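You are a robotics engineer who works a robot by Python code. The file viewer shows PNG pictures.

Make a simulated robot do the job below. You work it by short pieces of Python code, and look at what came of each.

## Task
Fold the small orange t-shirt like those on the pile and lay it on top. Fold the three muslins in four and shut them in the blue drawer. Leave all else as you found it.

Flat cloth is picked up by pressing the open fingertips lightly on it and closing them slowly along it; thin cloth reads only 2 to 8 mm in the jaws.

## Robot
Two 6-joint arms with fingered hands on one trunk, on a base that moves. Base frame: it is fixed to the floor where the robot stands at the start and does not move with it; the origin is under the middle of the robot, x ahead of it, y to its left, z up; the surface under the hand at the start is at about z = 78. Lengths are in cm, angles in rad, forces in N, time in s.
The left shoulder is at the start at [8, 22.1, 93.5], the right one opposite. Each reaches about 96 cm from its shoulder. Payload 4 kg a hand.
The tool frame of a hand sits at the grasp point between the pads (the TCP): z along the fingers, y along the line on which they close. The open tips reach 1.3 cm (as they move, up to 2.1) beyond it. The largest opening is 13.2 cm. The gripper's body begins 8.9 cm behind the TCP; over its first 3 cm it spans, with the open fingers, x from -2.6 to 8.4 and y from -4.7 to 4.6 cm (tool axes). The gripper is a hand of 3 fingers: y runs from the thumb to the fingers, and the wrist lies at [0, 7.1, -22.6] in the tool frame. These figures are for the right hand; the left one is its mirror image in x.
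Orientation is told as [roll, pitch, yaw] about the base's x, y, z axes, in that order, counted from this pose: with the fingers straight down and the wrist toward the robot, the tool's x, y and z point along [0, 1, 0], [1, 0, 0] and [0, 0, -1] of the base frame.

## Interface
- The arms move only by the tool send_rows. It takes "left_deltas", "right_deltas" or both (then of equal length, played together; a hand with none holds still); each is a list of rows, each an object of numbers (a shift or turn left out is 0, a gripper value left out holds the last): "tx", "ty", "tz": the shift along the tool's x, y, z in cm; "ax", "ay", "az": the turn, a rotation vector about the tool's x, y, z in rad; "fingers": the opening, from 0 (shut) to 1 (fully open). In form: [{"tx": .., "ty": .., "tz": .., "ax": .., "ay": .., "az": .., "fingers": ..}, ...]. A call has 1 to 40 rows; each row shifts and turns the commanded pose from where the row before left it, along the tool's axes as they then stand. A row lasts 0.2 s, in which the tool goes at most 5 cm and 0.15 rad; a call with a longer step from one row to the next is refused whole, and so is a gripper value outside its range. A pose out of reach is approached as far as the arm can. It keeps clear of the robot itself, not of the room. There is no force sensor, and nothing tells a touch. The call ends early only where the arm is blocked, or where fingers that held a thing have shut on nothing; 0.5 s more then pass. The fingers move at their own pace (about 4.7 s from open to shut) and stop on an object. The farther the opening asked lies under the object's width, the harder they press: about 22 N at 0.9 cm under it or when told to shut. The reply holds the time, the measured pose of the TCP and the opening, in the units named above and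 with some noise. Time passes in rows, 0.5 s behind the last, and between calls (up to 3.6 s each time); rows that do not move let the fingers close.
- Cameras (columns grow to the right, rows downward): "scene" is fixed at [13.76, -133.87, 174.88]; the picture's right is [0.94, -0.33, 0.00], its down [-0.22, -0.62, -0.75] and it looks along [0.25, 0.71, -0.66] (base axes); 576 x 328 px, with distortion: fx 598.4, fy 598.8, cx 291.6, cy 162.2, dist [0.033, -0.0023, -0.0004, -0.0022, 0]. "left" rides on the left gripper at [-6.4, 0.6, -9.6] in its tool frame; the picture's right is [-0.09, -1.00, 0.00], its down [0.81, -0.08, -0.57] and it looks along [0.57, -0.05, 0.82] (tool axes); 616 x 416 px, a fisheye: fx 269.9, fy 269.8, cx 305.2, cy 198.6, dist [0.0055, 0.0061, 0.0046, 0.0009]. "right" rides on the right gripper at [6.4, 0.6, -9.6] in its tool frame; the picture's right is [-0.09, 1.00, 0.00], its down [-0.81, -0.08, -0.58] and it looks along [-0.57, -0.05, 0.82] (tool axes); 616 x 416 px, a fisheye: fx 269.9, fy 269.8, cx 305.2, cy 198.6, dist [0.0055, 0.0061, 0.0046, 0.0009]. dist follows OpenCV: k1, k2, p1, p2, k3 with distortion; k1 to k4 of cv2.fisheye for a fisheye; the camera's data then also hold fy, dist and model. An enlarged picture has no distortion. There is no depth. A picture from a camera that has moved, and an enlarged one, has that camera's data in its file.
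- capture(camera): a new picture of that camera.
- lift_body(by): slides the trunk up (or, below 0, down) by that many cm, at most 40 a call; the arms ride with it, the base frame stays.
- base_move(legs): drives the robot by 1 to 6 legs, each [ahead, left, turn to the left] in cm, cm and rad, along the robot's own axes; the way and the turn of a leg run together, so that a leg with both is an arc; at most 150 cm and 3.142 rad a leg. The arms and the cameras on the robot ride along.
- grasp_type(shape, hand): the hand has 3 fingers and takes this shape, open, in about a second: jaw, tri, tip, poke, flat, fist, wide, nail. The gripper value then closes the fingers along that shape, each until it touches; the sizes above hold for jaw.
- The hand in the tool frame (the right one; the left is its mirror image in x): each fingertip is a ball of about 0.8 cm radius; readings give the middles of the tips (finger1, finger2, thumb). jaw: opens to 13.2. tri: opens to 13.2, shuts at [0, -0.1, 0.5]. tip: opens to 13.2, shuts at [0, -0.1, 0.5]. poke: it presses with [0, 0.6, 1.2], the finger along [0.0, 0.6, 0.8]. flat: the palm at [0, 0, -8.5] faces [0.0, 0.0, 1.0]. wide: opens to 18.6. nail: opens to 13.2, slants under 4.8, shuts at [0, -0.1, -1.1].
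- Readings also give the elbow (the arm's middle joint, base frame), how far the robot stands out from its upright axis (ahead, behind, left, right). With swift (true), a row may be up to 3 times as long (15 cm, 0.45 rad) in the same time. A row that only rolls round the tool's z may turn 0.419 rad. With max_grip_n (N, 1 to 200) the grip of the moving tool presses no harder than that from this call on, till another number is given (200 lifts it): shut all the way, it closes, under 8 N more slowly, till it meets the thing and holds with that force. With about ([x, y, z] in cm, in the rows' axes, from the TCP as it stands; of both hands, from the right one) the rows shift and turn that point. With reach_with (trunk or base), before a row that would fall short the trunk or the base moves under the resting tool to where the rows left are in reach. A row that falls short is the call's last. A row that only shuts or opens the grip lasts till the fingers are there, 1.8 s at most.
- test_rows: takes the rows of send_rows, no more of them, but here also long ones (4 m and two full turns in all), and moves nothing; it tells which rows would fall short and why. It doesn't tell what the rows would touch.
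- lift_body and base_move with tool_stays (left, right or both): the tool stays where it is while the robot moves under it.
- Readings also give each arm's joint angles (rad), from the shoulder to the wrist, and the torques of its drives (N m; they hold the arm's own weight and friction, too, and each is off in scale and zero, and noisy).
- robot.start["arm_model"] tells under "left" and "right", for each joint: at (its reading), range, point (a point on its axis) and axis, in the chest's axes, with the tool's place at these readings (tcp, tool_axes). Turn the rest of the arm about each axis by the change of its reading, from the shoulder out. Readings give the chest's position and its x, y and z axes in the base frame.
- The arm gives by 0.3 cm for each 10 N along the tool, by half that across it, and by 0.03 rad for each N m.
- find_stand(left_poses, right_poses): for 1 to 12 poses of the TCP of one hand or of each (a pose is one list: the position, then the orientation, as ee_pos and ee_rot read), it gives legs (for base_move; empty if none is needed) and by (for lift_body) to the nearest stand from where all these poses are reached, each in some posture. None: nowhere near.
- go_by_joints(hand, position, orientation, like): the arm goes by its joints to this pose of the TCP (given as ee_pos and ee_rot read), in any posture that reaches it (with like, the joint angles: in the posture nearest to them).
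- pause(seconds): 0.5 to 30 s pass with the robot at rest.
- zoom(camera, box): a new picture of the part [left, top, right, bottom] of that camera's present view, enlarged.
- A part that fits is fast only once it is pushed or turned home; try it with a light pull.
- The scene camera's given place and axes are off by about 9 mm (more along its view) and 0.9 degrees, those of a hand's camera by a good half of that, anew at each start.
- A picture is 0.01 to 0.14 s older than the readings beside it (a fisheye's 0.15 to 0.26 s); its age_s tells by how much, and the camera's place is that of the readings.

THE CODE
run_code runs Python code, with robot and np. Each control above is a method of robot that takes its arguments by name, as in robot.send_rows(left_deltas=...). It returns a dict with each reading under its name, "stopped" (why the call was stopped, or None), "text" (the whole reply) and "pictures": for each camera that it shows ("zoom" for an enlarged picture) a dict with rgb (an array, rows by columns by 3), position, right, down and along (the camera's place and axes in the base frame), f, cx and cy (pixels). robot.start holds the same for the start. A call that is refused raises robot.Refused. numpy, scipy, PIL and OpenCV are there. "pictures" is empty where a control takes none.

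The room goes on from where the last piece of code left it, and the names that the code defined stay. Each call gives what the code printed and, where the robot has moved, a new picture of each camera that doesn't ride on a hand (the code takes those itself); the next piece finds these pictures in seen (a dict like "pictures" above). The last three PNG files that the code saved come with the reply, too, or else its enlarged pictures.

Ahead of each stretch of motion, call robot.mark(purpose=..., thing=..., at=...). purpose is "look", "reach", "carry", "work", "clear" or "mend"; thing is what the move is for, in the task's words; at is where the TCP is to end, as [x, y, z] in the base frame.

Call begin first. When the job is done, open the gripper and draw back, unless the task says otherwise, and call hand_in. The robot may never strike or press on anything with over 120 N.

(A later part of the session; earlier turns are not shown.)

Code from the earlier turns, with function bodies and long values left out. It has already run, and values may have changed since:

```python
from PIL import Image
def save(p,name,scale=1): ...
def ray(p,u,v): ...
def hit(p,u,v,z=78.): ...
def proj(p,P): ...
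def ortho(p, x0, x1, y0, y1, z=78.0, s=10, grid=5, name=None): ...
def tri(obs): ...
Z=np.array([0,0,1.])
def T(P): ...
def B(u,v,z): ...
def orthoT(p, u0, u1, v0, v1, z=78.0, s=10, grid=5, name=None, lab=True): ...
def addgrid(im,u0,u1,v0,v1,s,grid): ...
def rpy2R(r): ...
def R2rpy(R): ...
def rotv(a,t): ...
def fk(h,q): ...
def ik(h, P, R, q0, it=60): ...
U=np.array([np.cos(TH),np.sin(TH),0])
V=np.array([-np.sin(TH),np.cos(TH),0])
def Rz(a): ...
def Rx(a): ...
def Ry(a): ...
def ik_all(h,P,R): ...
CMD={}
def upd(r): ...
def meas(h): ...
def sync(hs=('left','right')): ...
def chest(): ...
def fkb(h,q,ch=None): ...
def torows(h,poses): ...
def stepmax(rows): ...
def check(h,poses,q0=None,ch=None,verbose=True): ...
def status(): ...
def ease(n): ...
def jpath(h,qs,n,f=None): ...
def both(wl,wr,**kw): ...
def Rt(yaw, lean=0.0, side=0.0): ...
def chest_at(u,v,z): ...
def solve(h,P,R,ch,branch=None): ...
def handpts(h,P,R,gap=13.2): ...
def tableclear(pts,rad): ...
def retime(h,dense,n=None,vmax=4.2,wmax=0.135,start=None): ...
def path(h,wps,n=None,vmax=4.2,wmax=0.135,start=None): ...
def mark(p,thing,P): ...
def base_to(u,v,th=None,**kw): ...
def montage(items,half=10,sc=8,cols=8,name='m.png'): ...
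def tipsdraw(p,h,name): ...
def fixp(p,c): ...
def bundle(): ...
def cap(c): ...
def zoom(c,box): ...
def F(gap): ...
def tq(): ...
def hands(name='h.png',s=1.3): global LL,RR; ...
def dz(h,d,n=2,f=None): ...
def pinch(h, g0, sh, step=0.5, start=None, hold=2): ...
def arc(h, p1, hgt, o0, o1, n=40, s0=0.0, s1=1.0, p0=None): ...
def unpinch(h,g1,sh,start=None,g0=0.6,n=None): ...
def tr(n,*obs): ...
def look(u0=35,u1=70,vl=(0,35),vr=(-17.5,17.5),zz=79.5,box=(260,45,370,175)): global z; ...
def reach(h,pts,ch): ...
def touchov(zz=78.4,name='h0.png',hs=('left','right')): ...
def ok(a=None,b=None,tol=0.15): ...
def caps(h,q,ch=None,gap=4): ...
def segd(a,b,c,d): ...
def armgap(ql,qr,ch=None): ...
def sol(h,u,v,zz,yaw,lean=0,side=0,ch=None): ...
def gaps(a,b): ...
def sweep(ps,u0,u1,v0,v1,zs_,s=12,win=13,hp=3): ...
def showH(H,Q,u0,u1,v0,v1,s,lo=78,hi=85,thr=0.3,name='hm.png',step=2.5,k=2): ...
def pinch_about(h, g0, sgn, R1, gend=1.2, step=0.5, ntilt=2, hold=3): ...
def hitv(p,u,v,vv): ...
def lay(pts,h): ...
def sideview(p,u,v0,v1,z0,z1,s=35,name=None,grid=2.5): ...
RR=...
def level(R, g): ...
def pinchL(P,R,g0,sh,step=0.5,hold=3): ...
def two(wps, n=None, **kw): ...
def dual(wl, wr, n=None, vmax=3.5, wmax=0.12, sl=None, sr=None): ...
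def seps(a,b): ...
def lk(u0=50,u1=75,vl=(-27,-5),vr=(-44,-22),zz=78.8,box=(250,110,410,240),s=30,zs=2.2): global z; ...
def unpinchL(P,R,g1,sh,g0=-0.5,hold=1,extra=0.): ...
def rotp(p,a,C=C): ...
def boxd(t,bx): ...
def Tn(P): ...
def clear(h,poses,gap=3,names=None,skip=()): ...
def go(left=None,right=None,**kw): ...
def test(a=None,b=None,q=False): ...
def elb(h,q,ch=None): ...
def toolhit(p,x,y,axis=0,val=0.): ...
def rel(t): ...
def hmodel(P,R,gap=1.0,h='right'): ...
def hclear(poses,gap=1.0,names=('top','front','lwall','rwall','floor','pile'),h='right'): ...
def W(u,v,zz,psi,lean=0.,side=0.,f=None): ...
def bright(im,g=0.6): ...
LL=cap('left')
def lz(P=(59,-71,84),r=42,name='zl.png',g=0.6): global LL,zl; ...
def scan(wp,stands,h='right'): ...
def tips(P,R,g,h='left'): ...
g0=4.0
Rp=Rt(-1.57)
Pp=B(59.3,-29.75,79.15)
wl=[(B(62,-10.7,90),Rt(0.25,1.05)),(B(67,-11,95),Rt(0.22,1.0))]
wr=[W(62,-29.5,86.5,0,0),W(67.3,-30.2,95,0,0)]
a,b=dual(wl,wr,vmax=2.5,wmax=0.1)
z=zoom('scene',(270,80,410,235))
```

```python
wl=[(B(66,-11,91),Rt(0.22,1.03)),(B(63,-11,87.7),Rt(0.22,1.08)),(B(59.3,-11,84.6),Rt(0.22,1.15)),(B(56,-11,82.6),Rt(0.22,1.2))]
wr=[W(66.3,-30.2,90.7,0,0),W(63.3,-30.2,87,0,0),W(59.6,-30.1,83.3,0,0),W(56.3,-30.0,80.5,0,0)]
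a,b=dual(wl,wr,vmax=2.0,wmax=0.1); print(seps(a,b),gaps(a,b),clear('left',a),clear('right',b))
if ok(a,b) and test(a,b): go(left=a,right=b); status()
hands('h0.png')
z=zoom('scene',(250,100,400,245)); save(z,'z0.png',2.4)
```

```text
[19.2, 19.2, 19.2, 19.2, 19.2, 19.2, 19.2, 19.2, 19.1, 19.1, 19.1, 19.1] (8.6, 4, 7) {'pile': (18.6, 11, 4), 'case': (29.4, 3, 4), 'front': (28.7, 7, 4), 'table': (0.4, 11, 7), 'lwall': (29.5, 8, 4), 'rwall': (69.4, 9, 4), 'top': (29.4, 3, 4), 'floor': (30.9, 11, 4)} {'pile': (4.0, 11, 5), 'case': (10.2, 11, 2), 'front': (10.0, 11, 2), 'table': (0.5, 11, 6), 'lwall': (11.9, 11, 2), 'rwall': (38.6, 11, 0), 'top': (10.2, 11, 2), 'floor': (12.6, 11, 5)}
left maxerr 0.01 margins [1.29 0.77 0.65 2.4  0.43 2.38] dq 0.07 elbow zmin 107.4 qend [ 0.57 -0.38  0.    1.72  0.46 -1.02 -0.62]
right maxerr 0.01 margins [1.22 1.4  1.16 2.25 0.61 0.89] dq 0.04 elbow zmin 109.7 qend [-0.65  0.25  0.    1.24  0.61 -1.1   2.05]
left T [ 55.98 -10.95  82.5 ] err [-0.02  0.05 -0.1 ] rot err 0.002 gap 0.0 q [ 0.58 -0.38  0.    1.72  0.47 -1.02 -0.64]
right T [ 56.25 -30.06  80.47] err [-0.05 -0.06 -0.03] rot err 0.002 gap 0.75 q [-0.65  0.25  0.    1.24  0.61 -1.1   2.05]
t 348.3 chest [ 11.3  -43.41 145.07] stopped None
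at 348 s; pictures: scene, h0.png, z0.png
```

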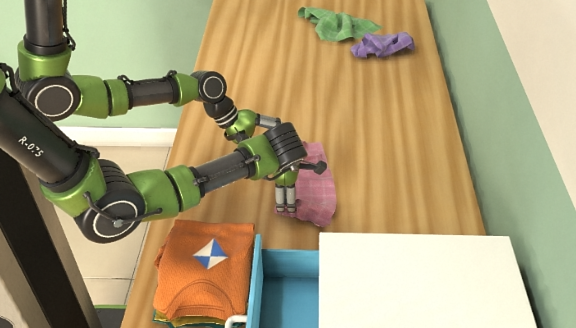

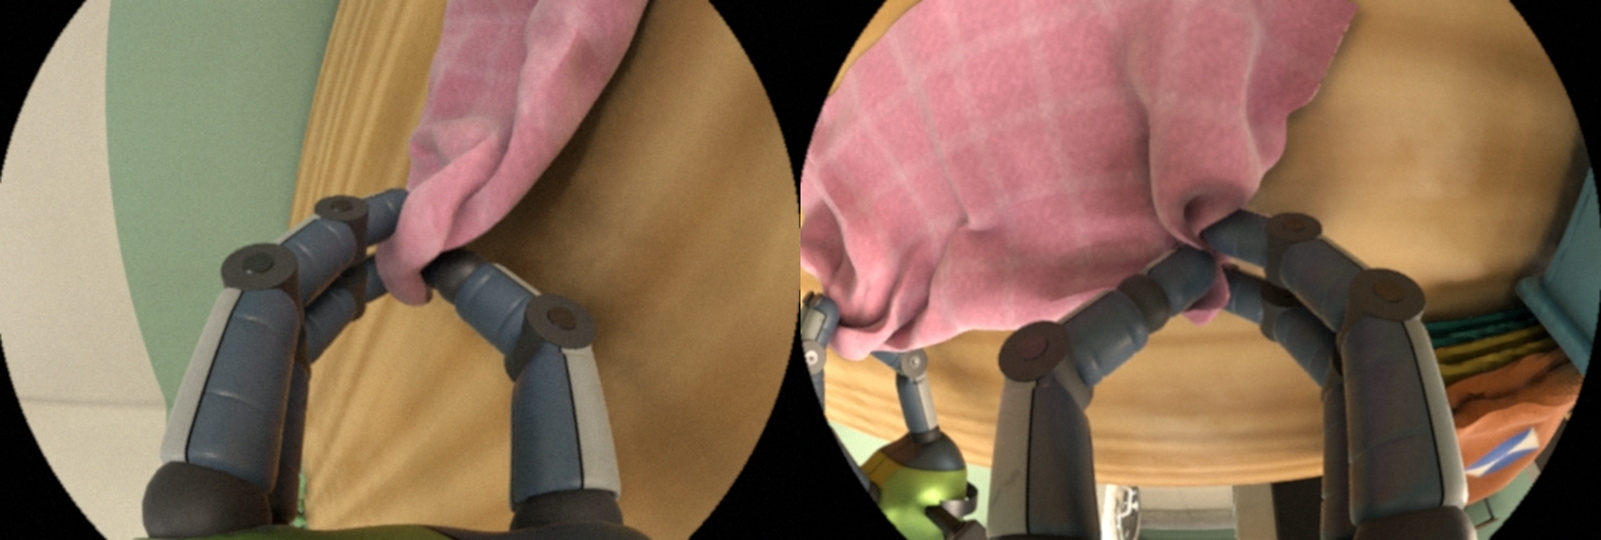

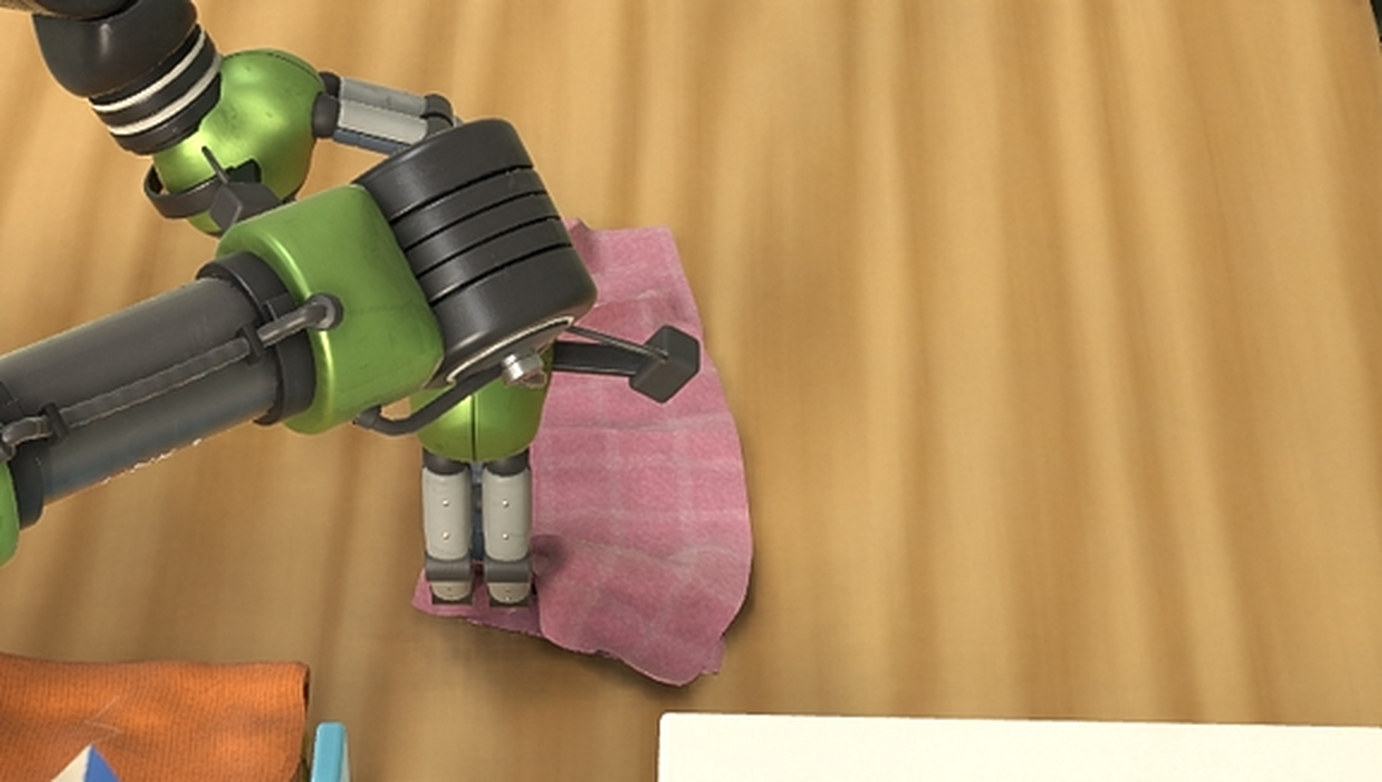

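```python
PR=B(56.2,-30.0,79.25); Rr=Rt(-1.57)
b=path('right',[(PR,level(Rr,0.6))],n=2)+unpinchL(PR,Rr,4.0,-1)
P,R=CMD['left']
a=[(P,R,None)]*7+[(P+R[:,1]*1.6*(i+1)/5,R,F(2.8)) for i in range(5)]
n=max(len(a),len(b)); a+=[a[-1]]*(n-len(a)); b+=[b[-1]]*(n-len(b))
a2,b2=dual([(a[-1][0]-U*3.5+Z*0.8,R),(B(53,-9,88),Rt(0.7,0.9),F(2)),(B(58,-8,91),Rt(1.3,0.45),F(2))],
           [(b[-1][0]+Z*3,Rr),(B(58,-33,87),Rt(-1.57,0.15),F(2)),(B(61,-34,91),Rt(-1.57,0.3),F(2))],sl=a[-1][:2],sr=b[-1][:2],vmax=3.2,wmax=0.13)
a+=a2; b+=b2
print(gaps(a,b),clear('left',a[12:]))
if ok(a,b) and test(a,b): go(left=a,right=b); status()
def lk2(u0=50,u1=75,v0=-42,v1=-2,zz=78.6,s=19,box=(250,100,400,245)):
    global z
    hands('h0.png'); z=zoom('scene',box); save(z,'z0.png',2.4)
    Image.fromarray(np.hstack([orthoT(LL,u0,u1,v0,v1,z=zz,s=s,grid=2.5),orthoT(RR,u0,u1,v0,v1,z=zz,s=s,grid=2.5)])).save('o1.png')
lk2()
```

```text
(9.1, 4, 3) {'pile': (19.1, 1, 4), 'case': (32.8, 0, 4), 'front': (29.3, 0, 4), 'table': (2.0, 0, 7), 'lwall': (30.2, 0, 4), 'rwall': (69.8, 0, 4), 'top': (32.8, 0, 4), 'floor': (31.6, 0, 4)}
left maxerr 0.01 margins [1.16 0.71 0.6  2.14 0.06 2.2 ] dq 0.16 elbow zmin 107.4 qend [ 0.58 -0.03  0.    1.85  0.72 -1.95  0.8 ]
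right maxerr 0.02 margins [1.2  1.28 0.9  2.25 0.8  0.92] dq 0.08 elbow zmin 108.5 qend [-0.6   0.13  0.    1.67  0.45 -1.19  2.03]
left hand would fall short: row 14 (row 14: the arm would meet the robot's body; short by 1.4 cm and 0.0 rad; another posture of the arm reaches the last pose; with reach_with the robot looks for a place from which the rows are in reach)
at 348 s; pictures: scene, h0.png, z0.png, o1.png
```

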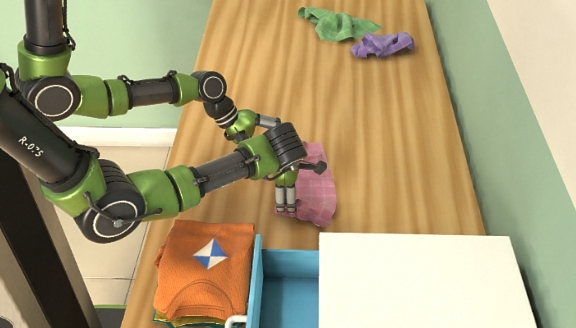

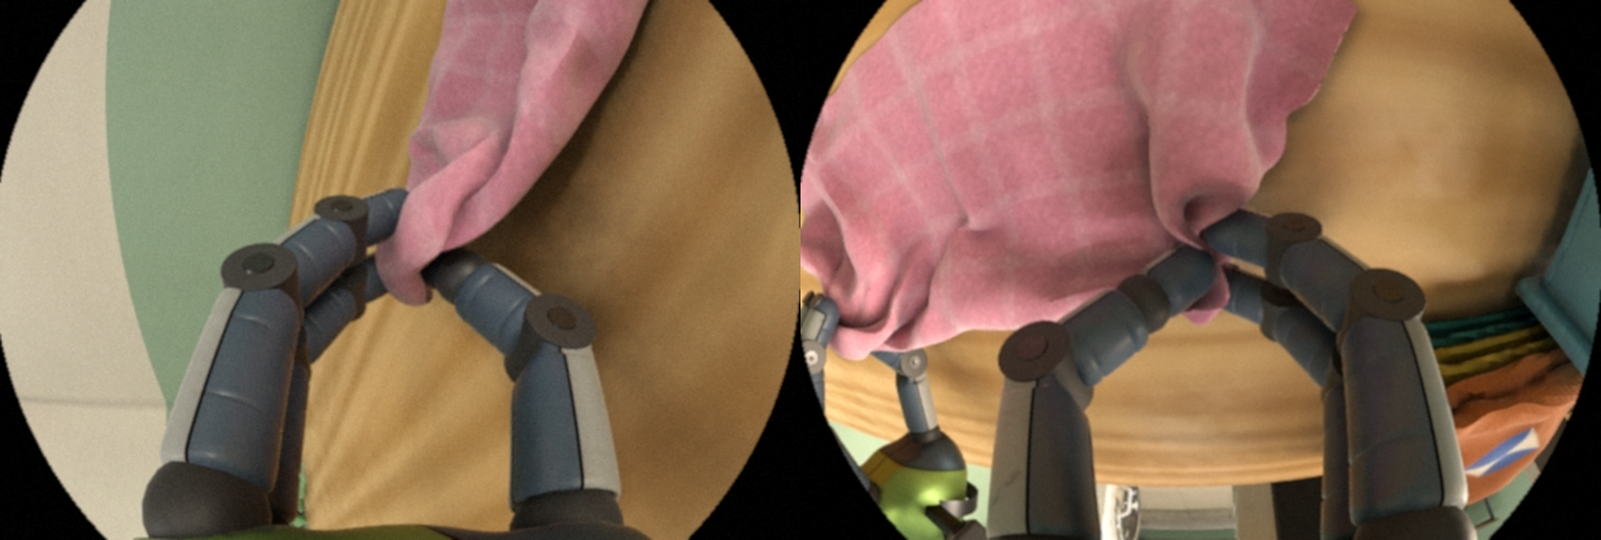

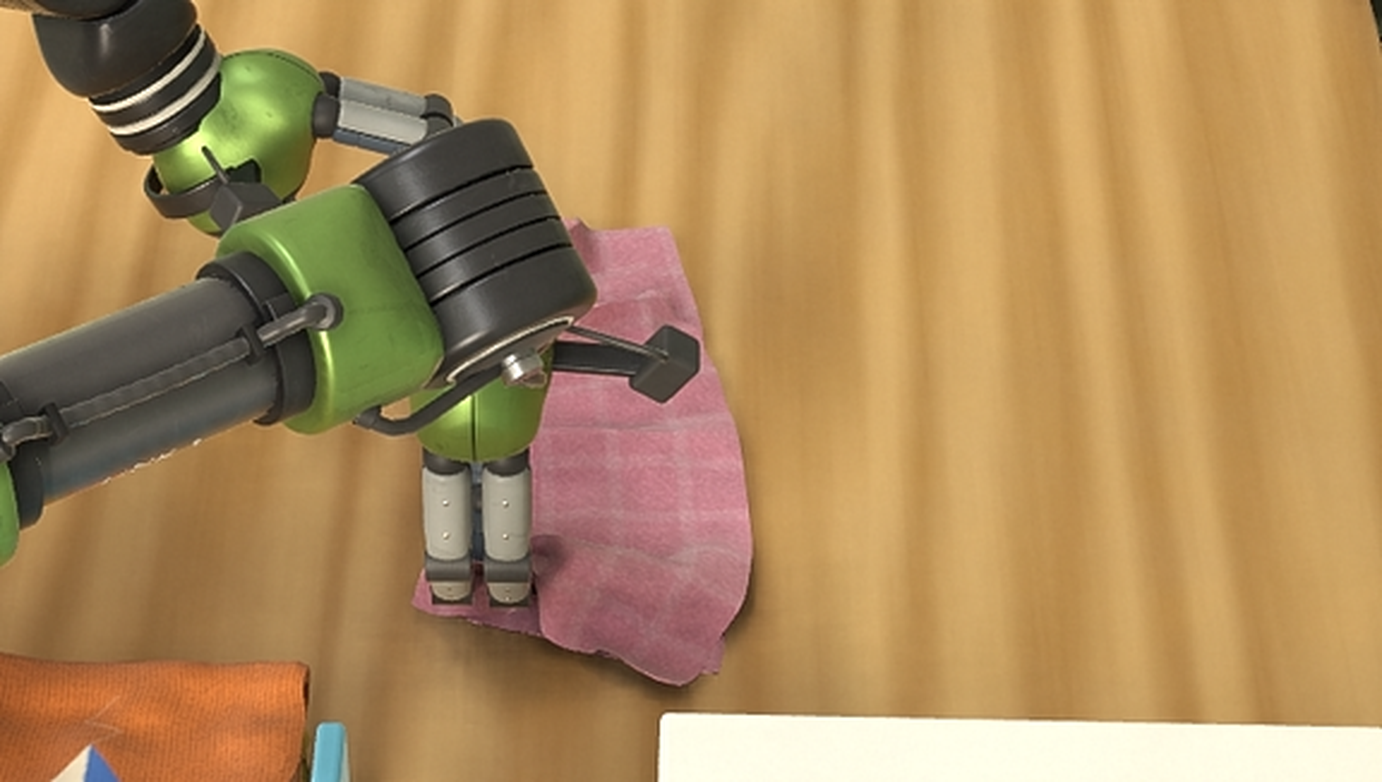

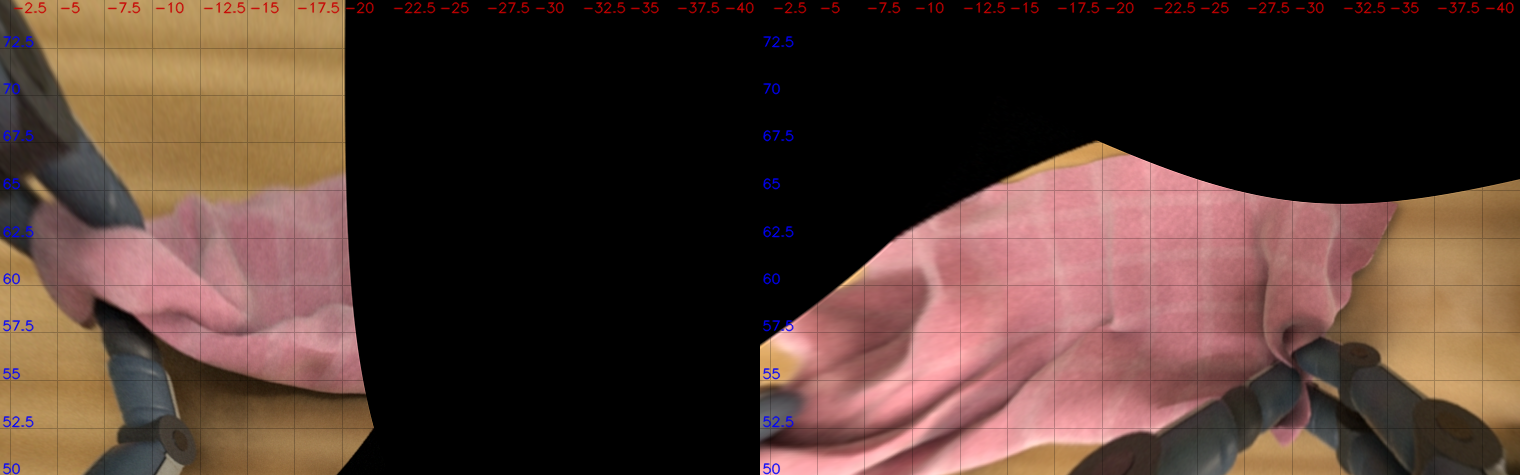

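```python
a=a[:n]; b=b[:n]
a2,b2=dual([(a[-1][0]-U*0.8+V*3.5+Z*0.3,Rt(0.3,1.12)),(B(56.5,-5.5,87),Rt(0.7,0.9),F(2)),(B(61,-8,91),Rt(1.35,0.55),F(2))],
           [(b[-1][0]+Z*3,Rr),(B(58,-33,87),Rt(-1.57,0.15),F(2)),(B(61,-34,91),Rt(-1.57,0.3),F(2))],sl=a[-1][:2],sr=b[-1][:2],vmax=3.2,wmax=0.13)
a+=a2; b+=b2
print(gaps(a,b),clear('left',a[12:]))
if ok(a,b) and test(a,b): go(left=a,right=b); status()
lk2()
```

```text
(9.1, 4, 3) {'pile': (19.9, 0, 4), 'case': (33.2, 0, 4), 'front': (30.0, 0, 4), 'table': (1.9, 0, 7), 'lwall': (30.9, 0, 4), 'rwall': (70.6, 0, 4), 'top': (33.2, 0, 4), 'floor': (32.3, 0, 4)}
left maxerr 0.02 margins [1.15 0.77 0.74 2.09 0.18 2.23] dq 0.16 elbow zmin 107.4 qend [ 0.57 -0.02  0.    1.8   0.78 -1.83  0.77]
right maxerr 0.02 margins [1.2  1.28 0.9  2.25 0.8  0.92] dq 0.08 elbow zmin 108.5 qend [-0.6   0.13  0.    1.67  0.45 -1.19  2.03]
left T [60.95 -7.99 90.89] err [-0.05  0.01 -0.11] rot err 0.007 gap 1.99 q [ 0.57 -0.02  0.    1.81  0.77 -1.83  0.77]
right T [ 60.99 -34.02  90.93] err [-0.01 -0.02 -0.07] rot err 0.003 gap 2.01 q [-0.61  0.13  0.    1.68  0.44 -1.19  2.04]
t 353.8 chest [ 11.36 -43.39 145.07] stopped None
at 354 s; pictures: scene, h0.png, z0.png, o1.png
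```

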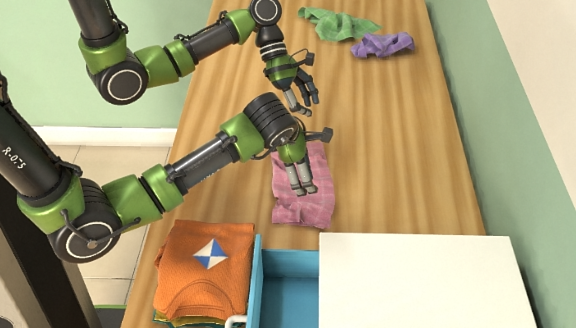

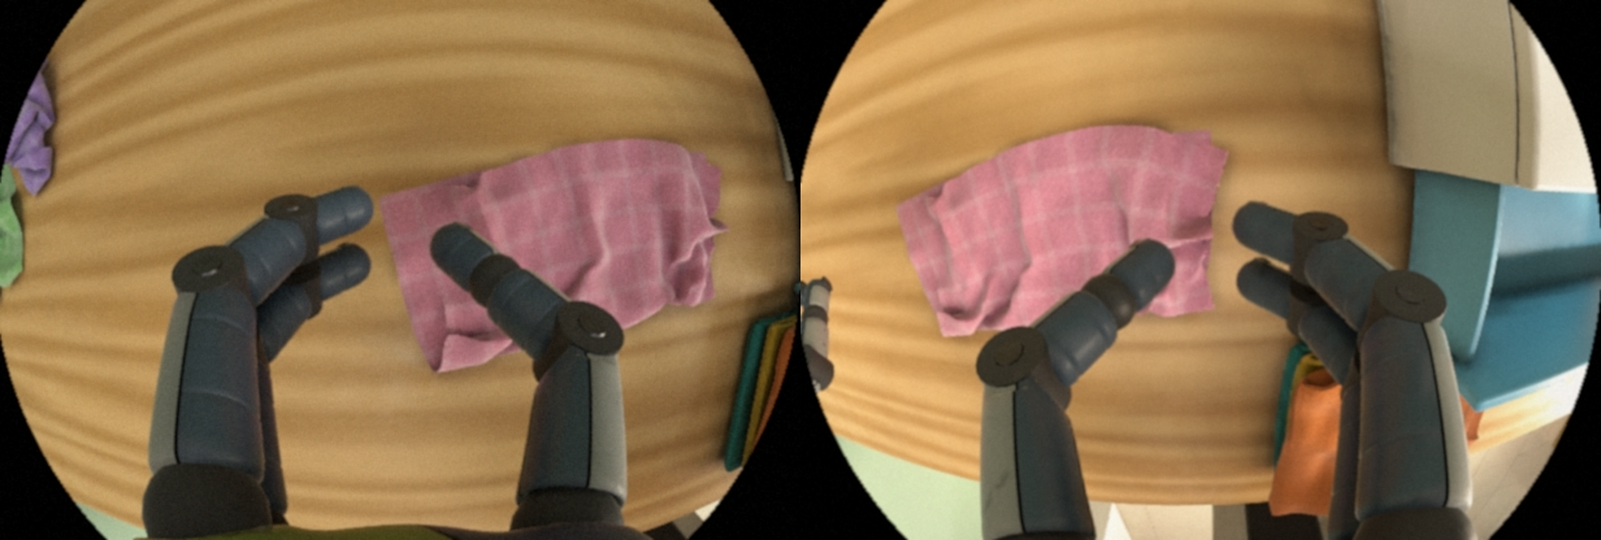

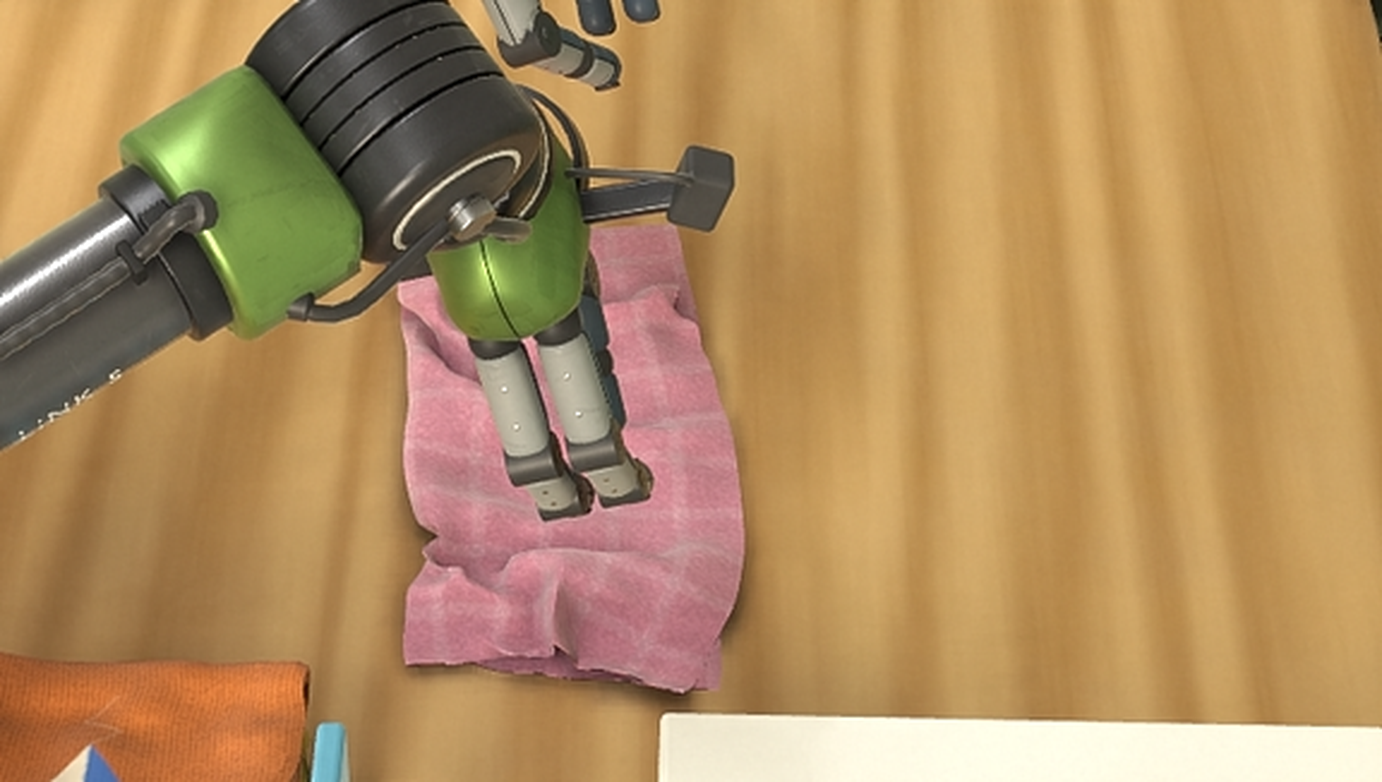

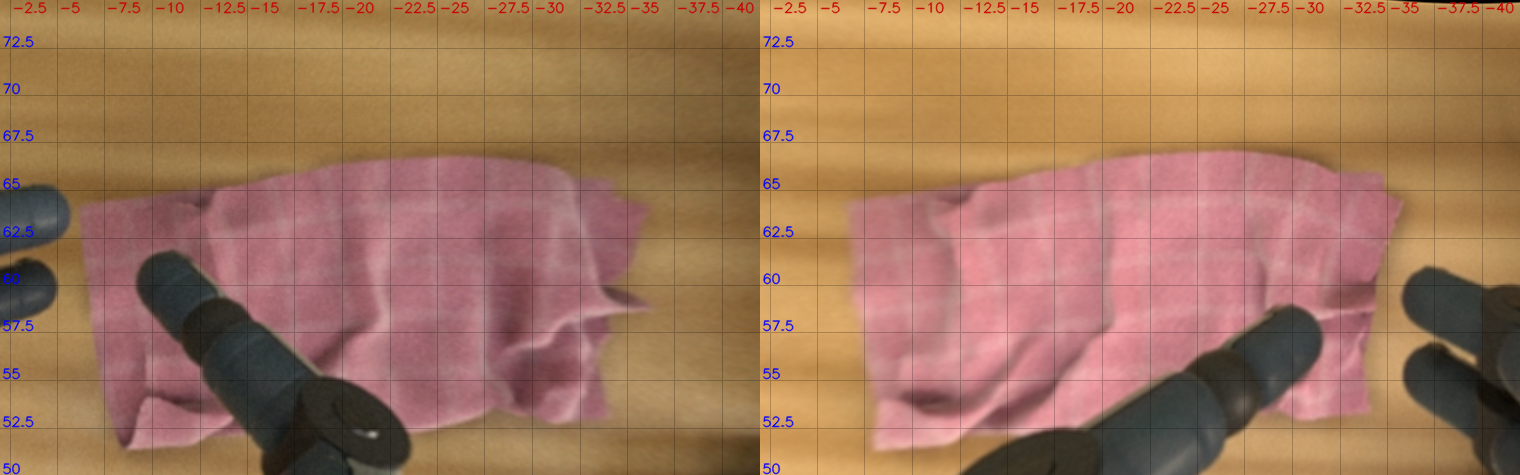

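```python
g=1.8
pl=(54.3,-10.9); pr=(55.6,-31.4); pl2=(54.9,-9.3); pr2=(55.4,-33.1)
Rl0=level(Rt(1.57+0.05),g); Rr0=level(Rt(-1.57-0.05),g)
a,b=dual([(B(56,-10.3,85.5),Rt(1.55,0.15),F(g)),(B(*pl,81.5),Rl0,F(g)),(B(*pl,79.35),Rl0,F(g))],
         [(B(57,-32,85.5),Rt(-1.6,0.1),F(g)),(B(*pr,81.5),Rr0,F(g)),(B(*pr,79.35),Rr0,F(g))],vmax=3,wmax=0.12)
a2,b2=dual([(B(*pl2,79.35),level(Rt(1.55),g))],[(B(*pr2,79.35),level(Rt(-1.57),g))],sl=a[-1][:2],sr=b[-1][:2],n=4)
a3,b3=dual([(B(*pl2,82),Rt(1.55)),(B(56.5,-6,88),Rt(1.5,0.35)),(B(59,-4,92),Rt(1.45,0.6,-0.2))],
           [(B(*pr2,82),Rt(-1.57),None),(B(57,-29,86),Rt(-1.57),F(8.5)),(B(59.3,-21.2,85),Rt(-1.57),F(8.5))],sl=a2[-1][:2],sr=b2[-1][:2],vmax=3,wmax=0.12)
a=a+a2+a3; b=b+b2+b3
print(gaps(a,b),len(a))
mark('work','pink muslin',B(*pr2,79.35))
if ok(a,b) and test(a,b): go(left=a,right=b); status()
lk2()
```

```text
(7.5, 7, 7) 21
left maxerr 0.01 margins [1.08 1.13 0.76 1.84 0.07 1.76] dq 0.12 elbow zmin 107.5 qend [ 0.79  0.04  0.    1.69  1.02 -1.94  0.78]
right maxerr 0.02 margins [1.12 1.28 0.9  2.25 0.77 0.84] dq 0.12 elbow zmin 108.5 qend [-0.75  0.49  0.    1.02  0.57 -1.06  2.14]
left T [58.97 -3.94 91.88] err [-0.03  0.06 -0.12] rot err 0.002 gap 1.67 q [ 0.79  0.03  0.    1.7   1.02 -1.94  0.78]
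right T [ 59.26 -21.28  84.98] err [-0.04 -0.08 -0.02] rot err 0.005 gap 8.53 q [-0.75  0.48  0.    1.03  0.57 -1.07  2.15]
t 358.5 chest [ 11.37 -43.33 145.07] stopped None
at 359 s; pictures: scene, h0.png, z0.png, o1.png
```

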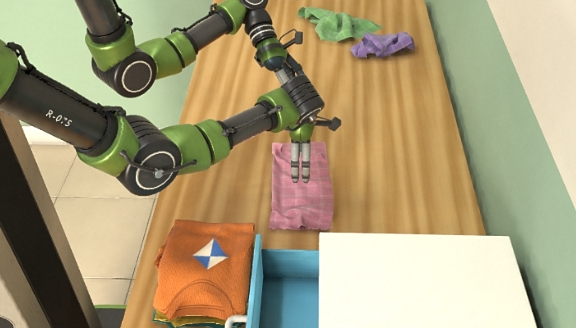

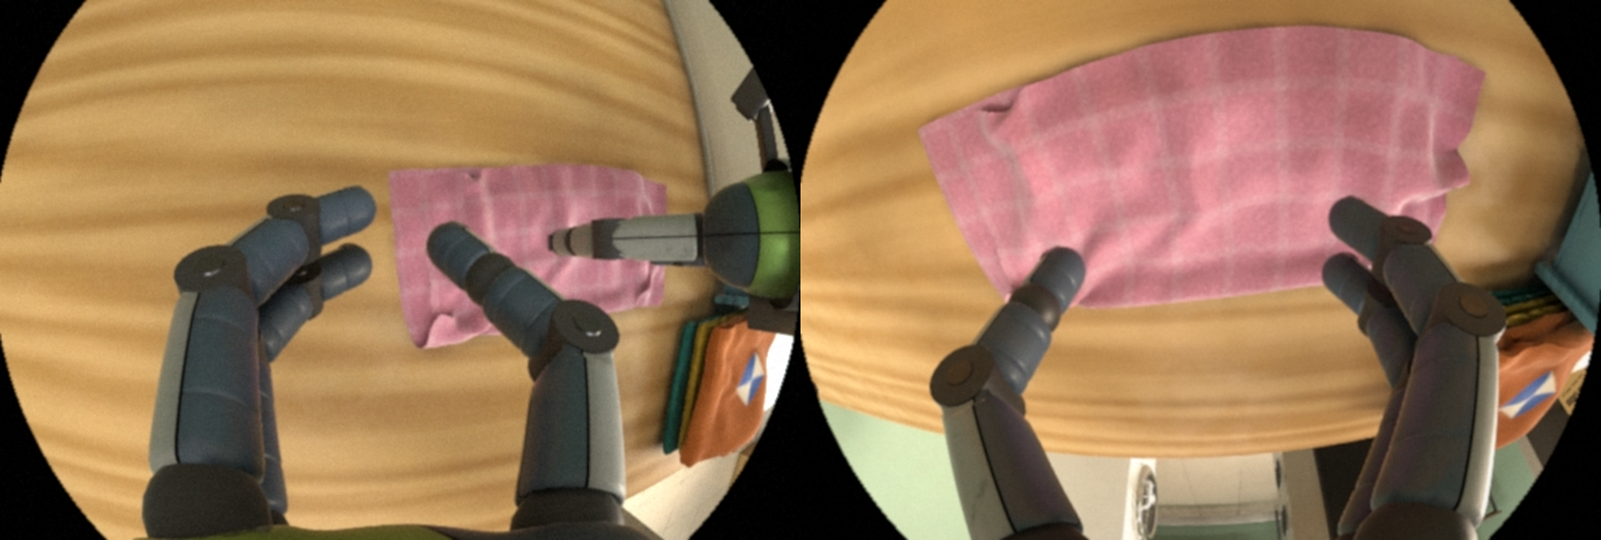

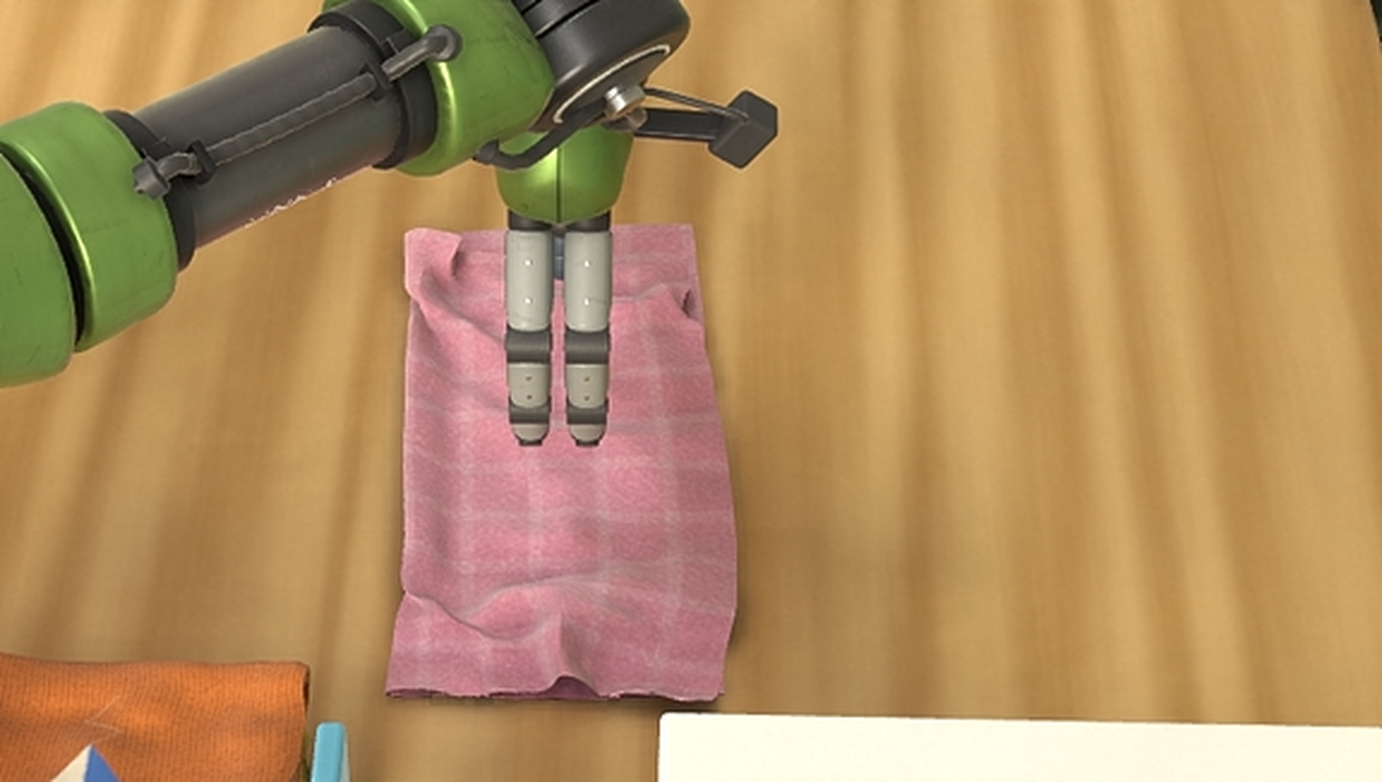

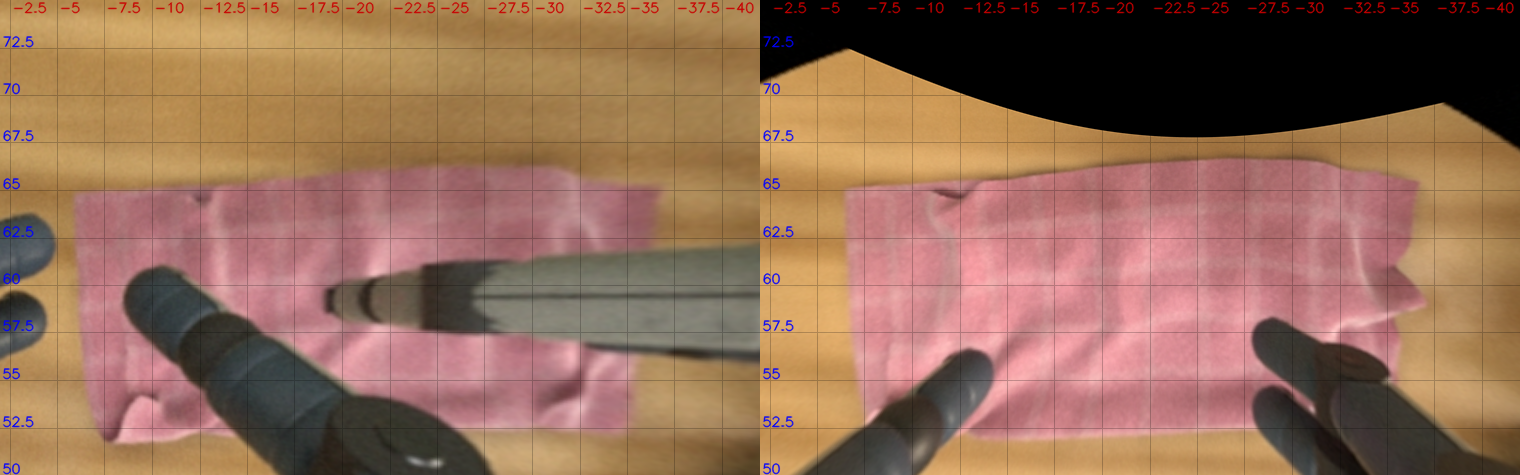

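```python
tq()
g0=8.5; Rm=Rt(-1.57); Pm=B(59.5,-21.2,79.1)
b=path('right',[(Pm+Z*1.5,level(Rm,g0),F(g0)),(Pm,level(Rm,g0),F(g0))],vmax=2)
full=pinchL(Pm,Rm,g0,0.)
mark('reach','pink muslin',Pm)
if ok(b=b+full) and test(b=b+full):
    go(right=b+full[:11]); status(); tq()
lk2()
```

```text
tqL [-0.79, 7.9, -0.73, 7.07, 0.64, 0.01, -0.09] tqR [0.39, 17.85, -0.42, 6.98, 0.32, 0.48, -0.2]
tipsL [[-1.14, 1.68, 0.53], [1.21, 1.77, 0.44], [-0.03, -1.79, 0.51]] tipsR [[1.22, 5.03, 0.5], [-1.25, 4.96, 0.48], [-0.05, -5.09, 0.39]]
right maxerr 0.02 margins [1.11 1.56 0.61 2.2  0.97 0.88] dq 0.11 elbow zmin 113.9 qend [-0.76  0.61  0.    0.64  0.61 -0.87  2.02]
left T [58.91 -3.97 91.93] err [-0.09  0.03 -0.07] rot err 0.001 gap 1.67 q [ 0.79  0.03  0.    1.7   1.02 -1.94  0.78]
right T [ 59.54 -21.14  79.17] err [0.04 0.06 0.07] rot err 0.005 gap 1.65 q [-0.75  0.58  0.    0.7   0.64 -0.87  2.  ]
t 363.5 chest [ 11.32 -43.32 145.08] stopped None
tqL [-1.0, 7.78, -1.65, 7.01, 0.53, 0.04, -0.08] tqR [0.33, 16.61, -0.05, 5.24, -0.03, 0.02, -0.02]
tipsL [[-1.14, 1.68, 0.53], [1.21, 1.77, 0.44], [-0.03, -1.79, 0.51]] tipsR [[1.22, 1.19, 0.33], [-1.21, 1.21, 0.35], [-0.05, -1.1, 0.03]]
at 364 s; pictures: scene, h0.png, z0.png, o1.png
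```

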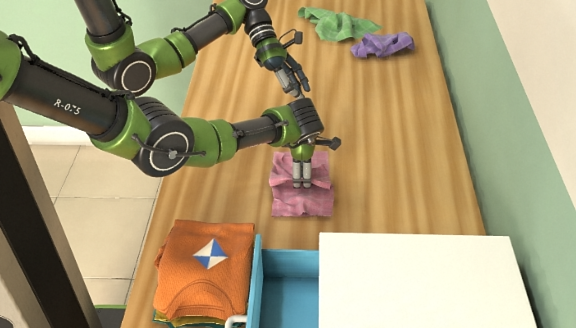

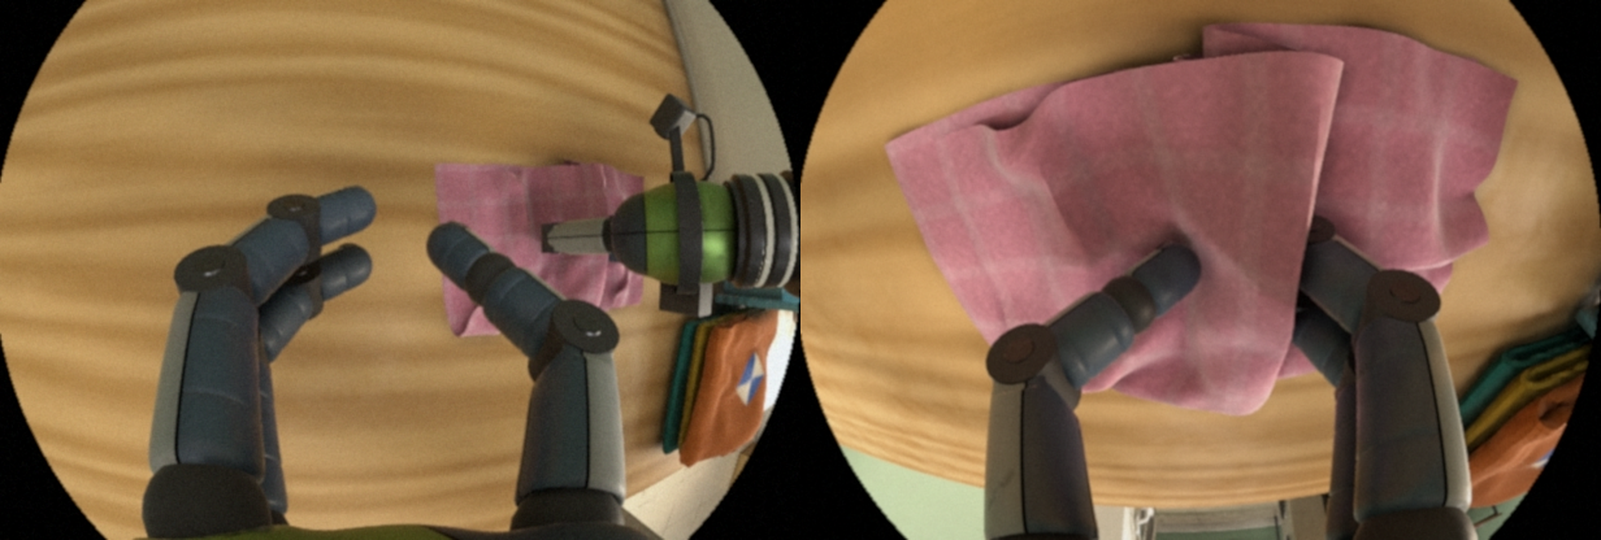

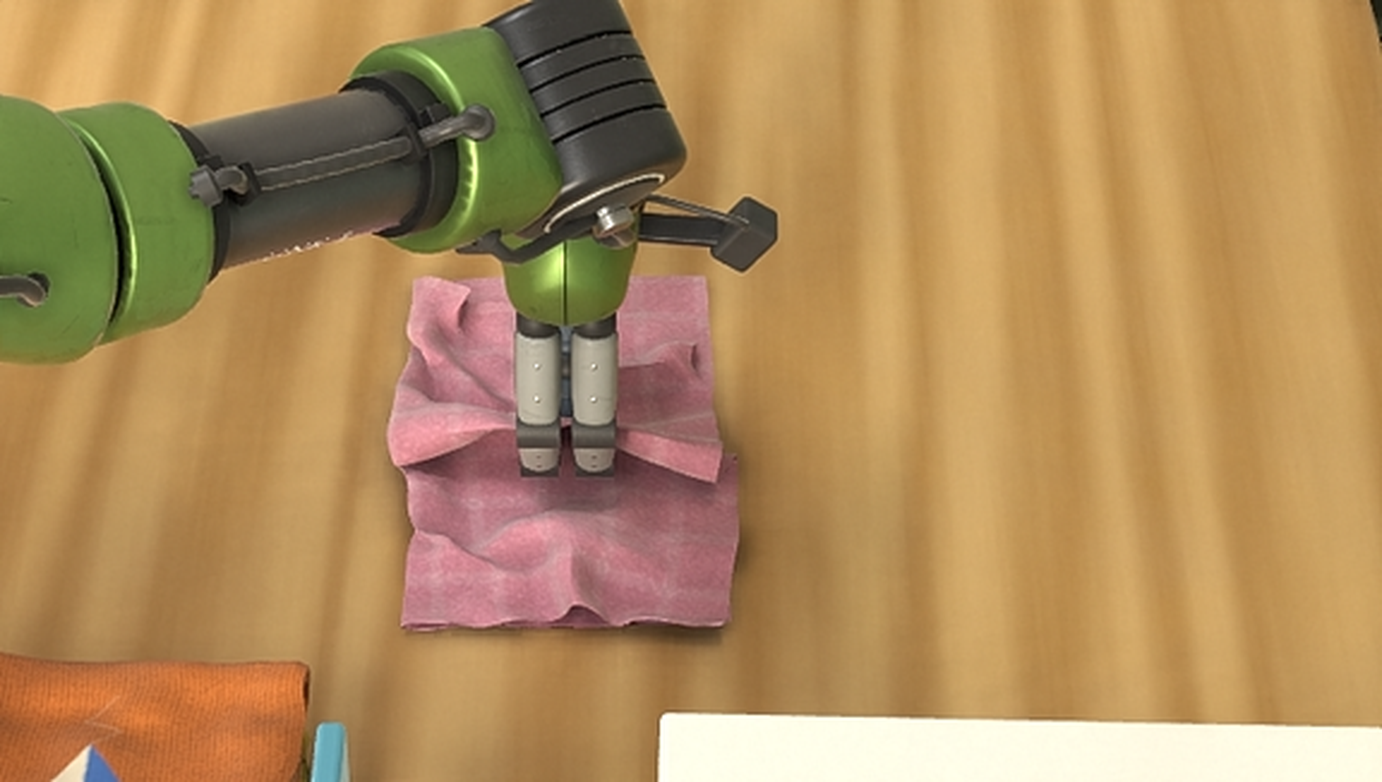

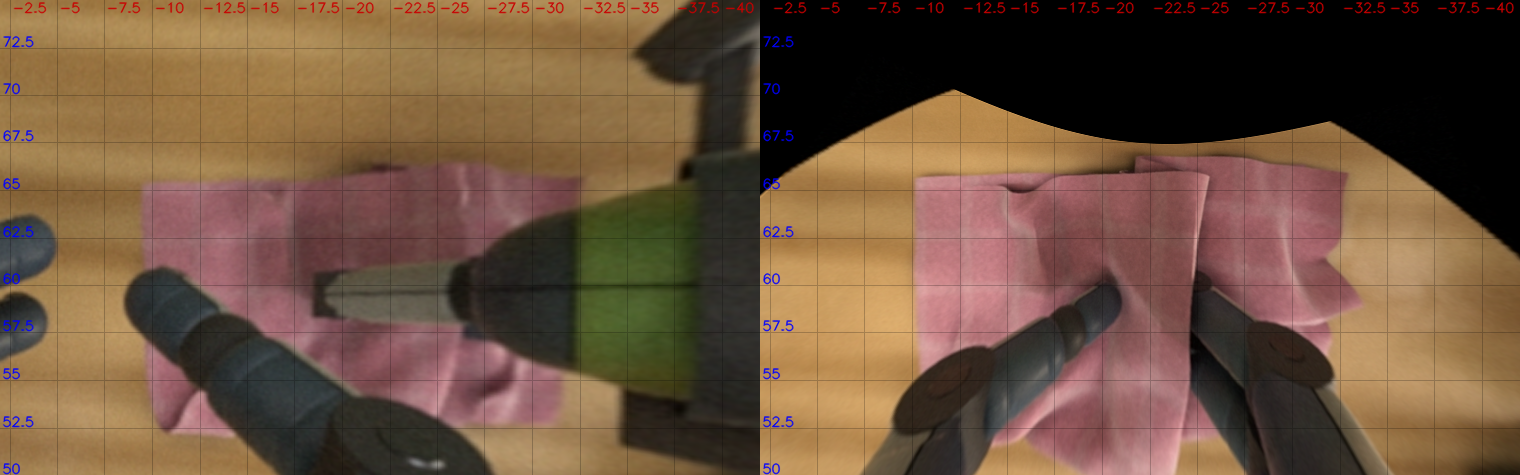

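```python
go(right=[full[-1]]*3); status(); tq()
mark('work','pink muslin',B(59.3,-23,92))
b=path('right',[(B(59.5,-21.2,86),Rm),(B(59.4,-21.8,89.5),Rm),(B(59.3,-24,92.5),Rm)],vmax=2.2)
if ok(b=b) and test(b=b): go(right=b); status(); tq()
hands('h0.png')
z=zoom('scene',(240,100,380,235)); save(z,'z0.png',2.2)
lz((59,-23,88),75)
```

```text
left T [58.94 -3.97 91.9 ] err [-0.06  0.03 -0.1 ] rot err 0.003 gap 1.67 q [ 0.79  0.03  0.    1.7   1.02 -1.94  0.78]
right T [ 59.52 -21.17  79.15] err [0.02 0.03 0.05] rot err 0.005 gap 0.88 q [-0.76  0.6   0.    0.66  0.59 -0.88  2.04]
t 364.9 chest [ 11.33 -43.31 145.07] stopped None
tqL [-0.94, 7.59, -1.25, 6.54, 0.64, -0.02, -0.14] tqR [0.3, 17.21, -0.18, 5.74, 0.06, 0.32, -0.1]
tipsL [[-1.14, 1.68, 0.53], [1.21, 1.77, 0.44], [-0.03, -1.79, 0.51]] tipsR [[1.24, 0.65, 0.27], [-1.23, 0.78, 0.37], [-0.04, -0.47, 0.03]]
right maxerr 0.01 margins [1.11 1.57 0.65 2.26 0.7  0.75] dq 0.12 elbow zmin 112.3 qend [-0.71  0.41  0.    1.35  0.53 -1.3   2.26]
left T [58.95 -3.96 91.89] err [-0.05  0.04 -0.11] rot err 0.003 gap 1.67 q [ 0.79  0.03  0.    1.7   1.02 -1.94  0.78]
right T [ 59.29 -24.03  92.43] err [-0.01 -0.03 -0.07] rot err 0.003 gap 0.71 q [-0.71  0.41  0.    1.36  0.53 -1.31  2.26]
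t 367.1 chest [ 11.38 -43.32 145.07] stopped None
tqL [-0.3, 8.23, -0.84, 5.96, 0.63, -0.1, -0.1] tqR [0.94, 17.58, -0.21, 7.29, 0.3, 0.37, -0.02]
tipsL [[-1.14, 1.68, 0.53], [1.21, 1.77, 0.44], [-0.03, -1.79, 0.51]] tipsR [[1.24, 0.65, 0.27], [-1.23, 0.78, 0.37], [-0.04, -0.47, 0.03]]
at 368 s; pictures: scene, h0.png, z0.png, zl.png
```

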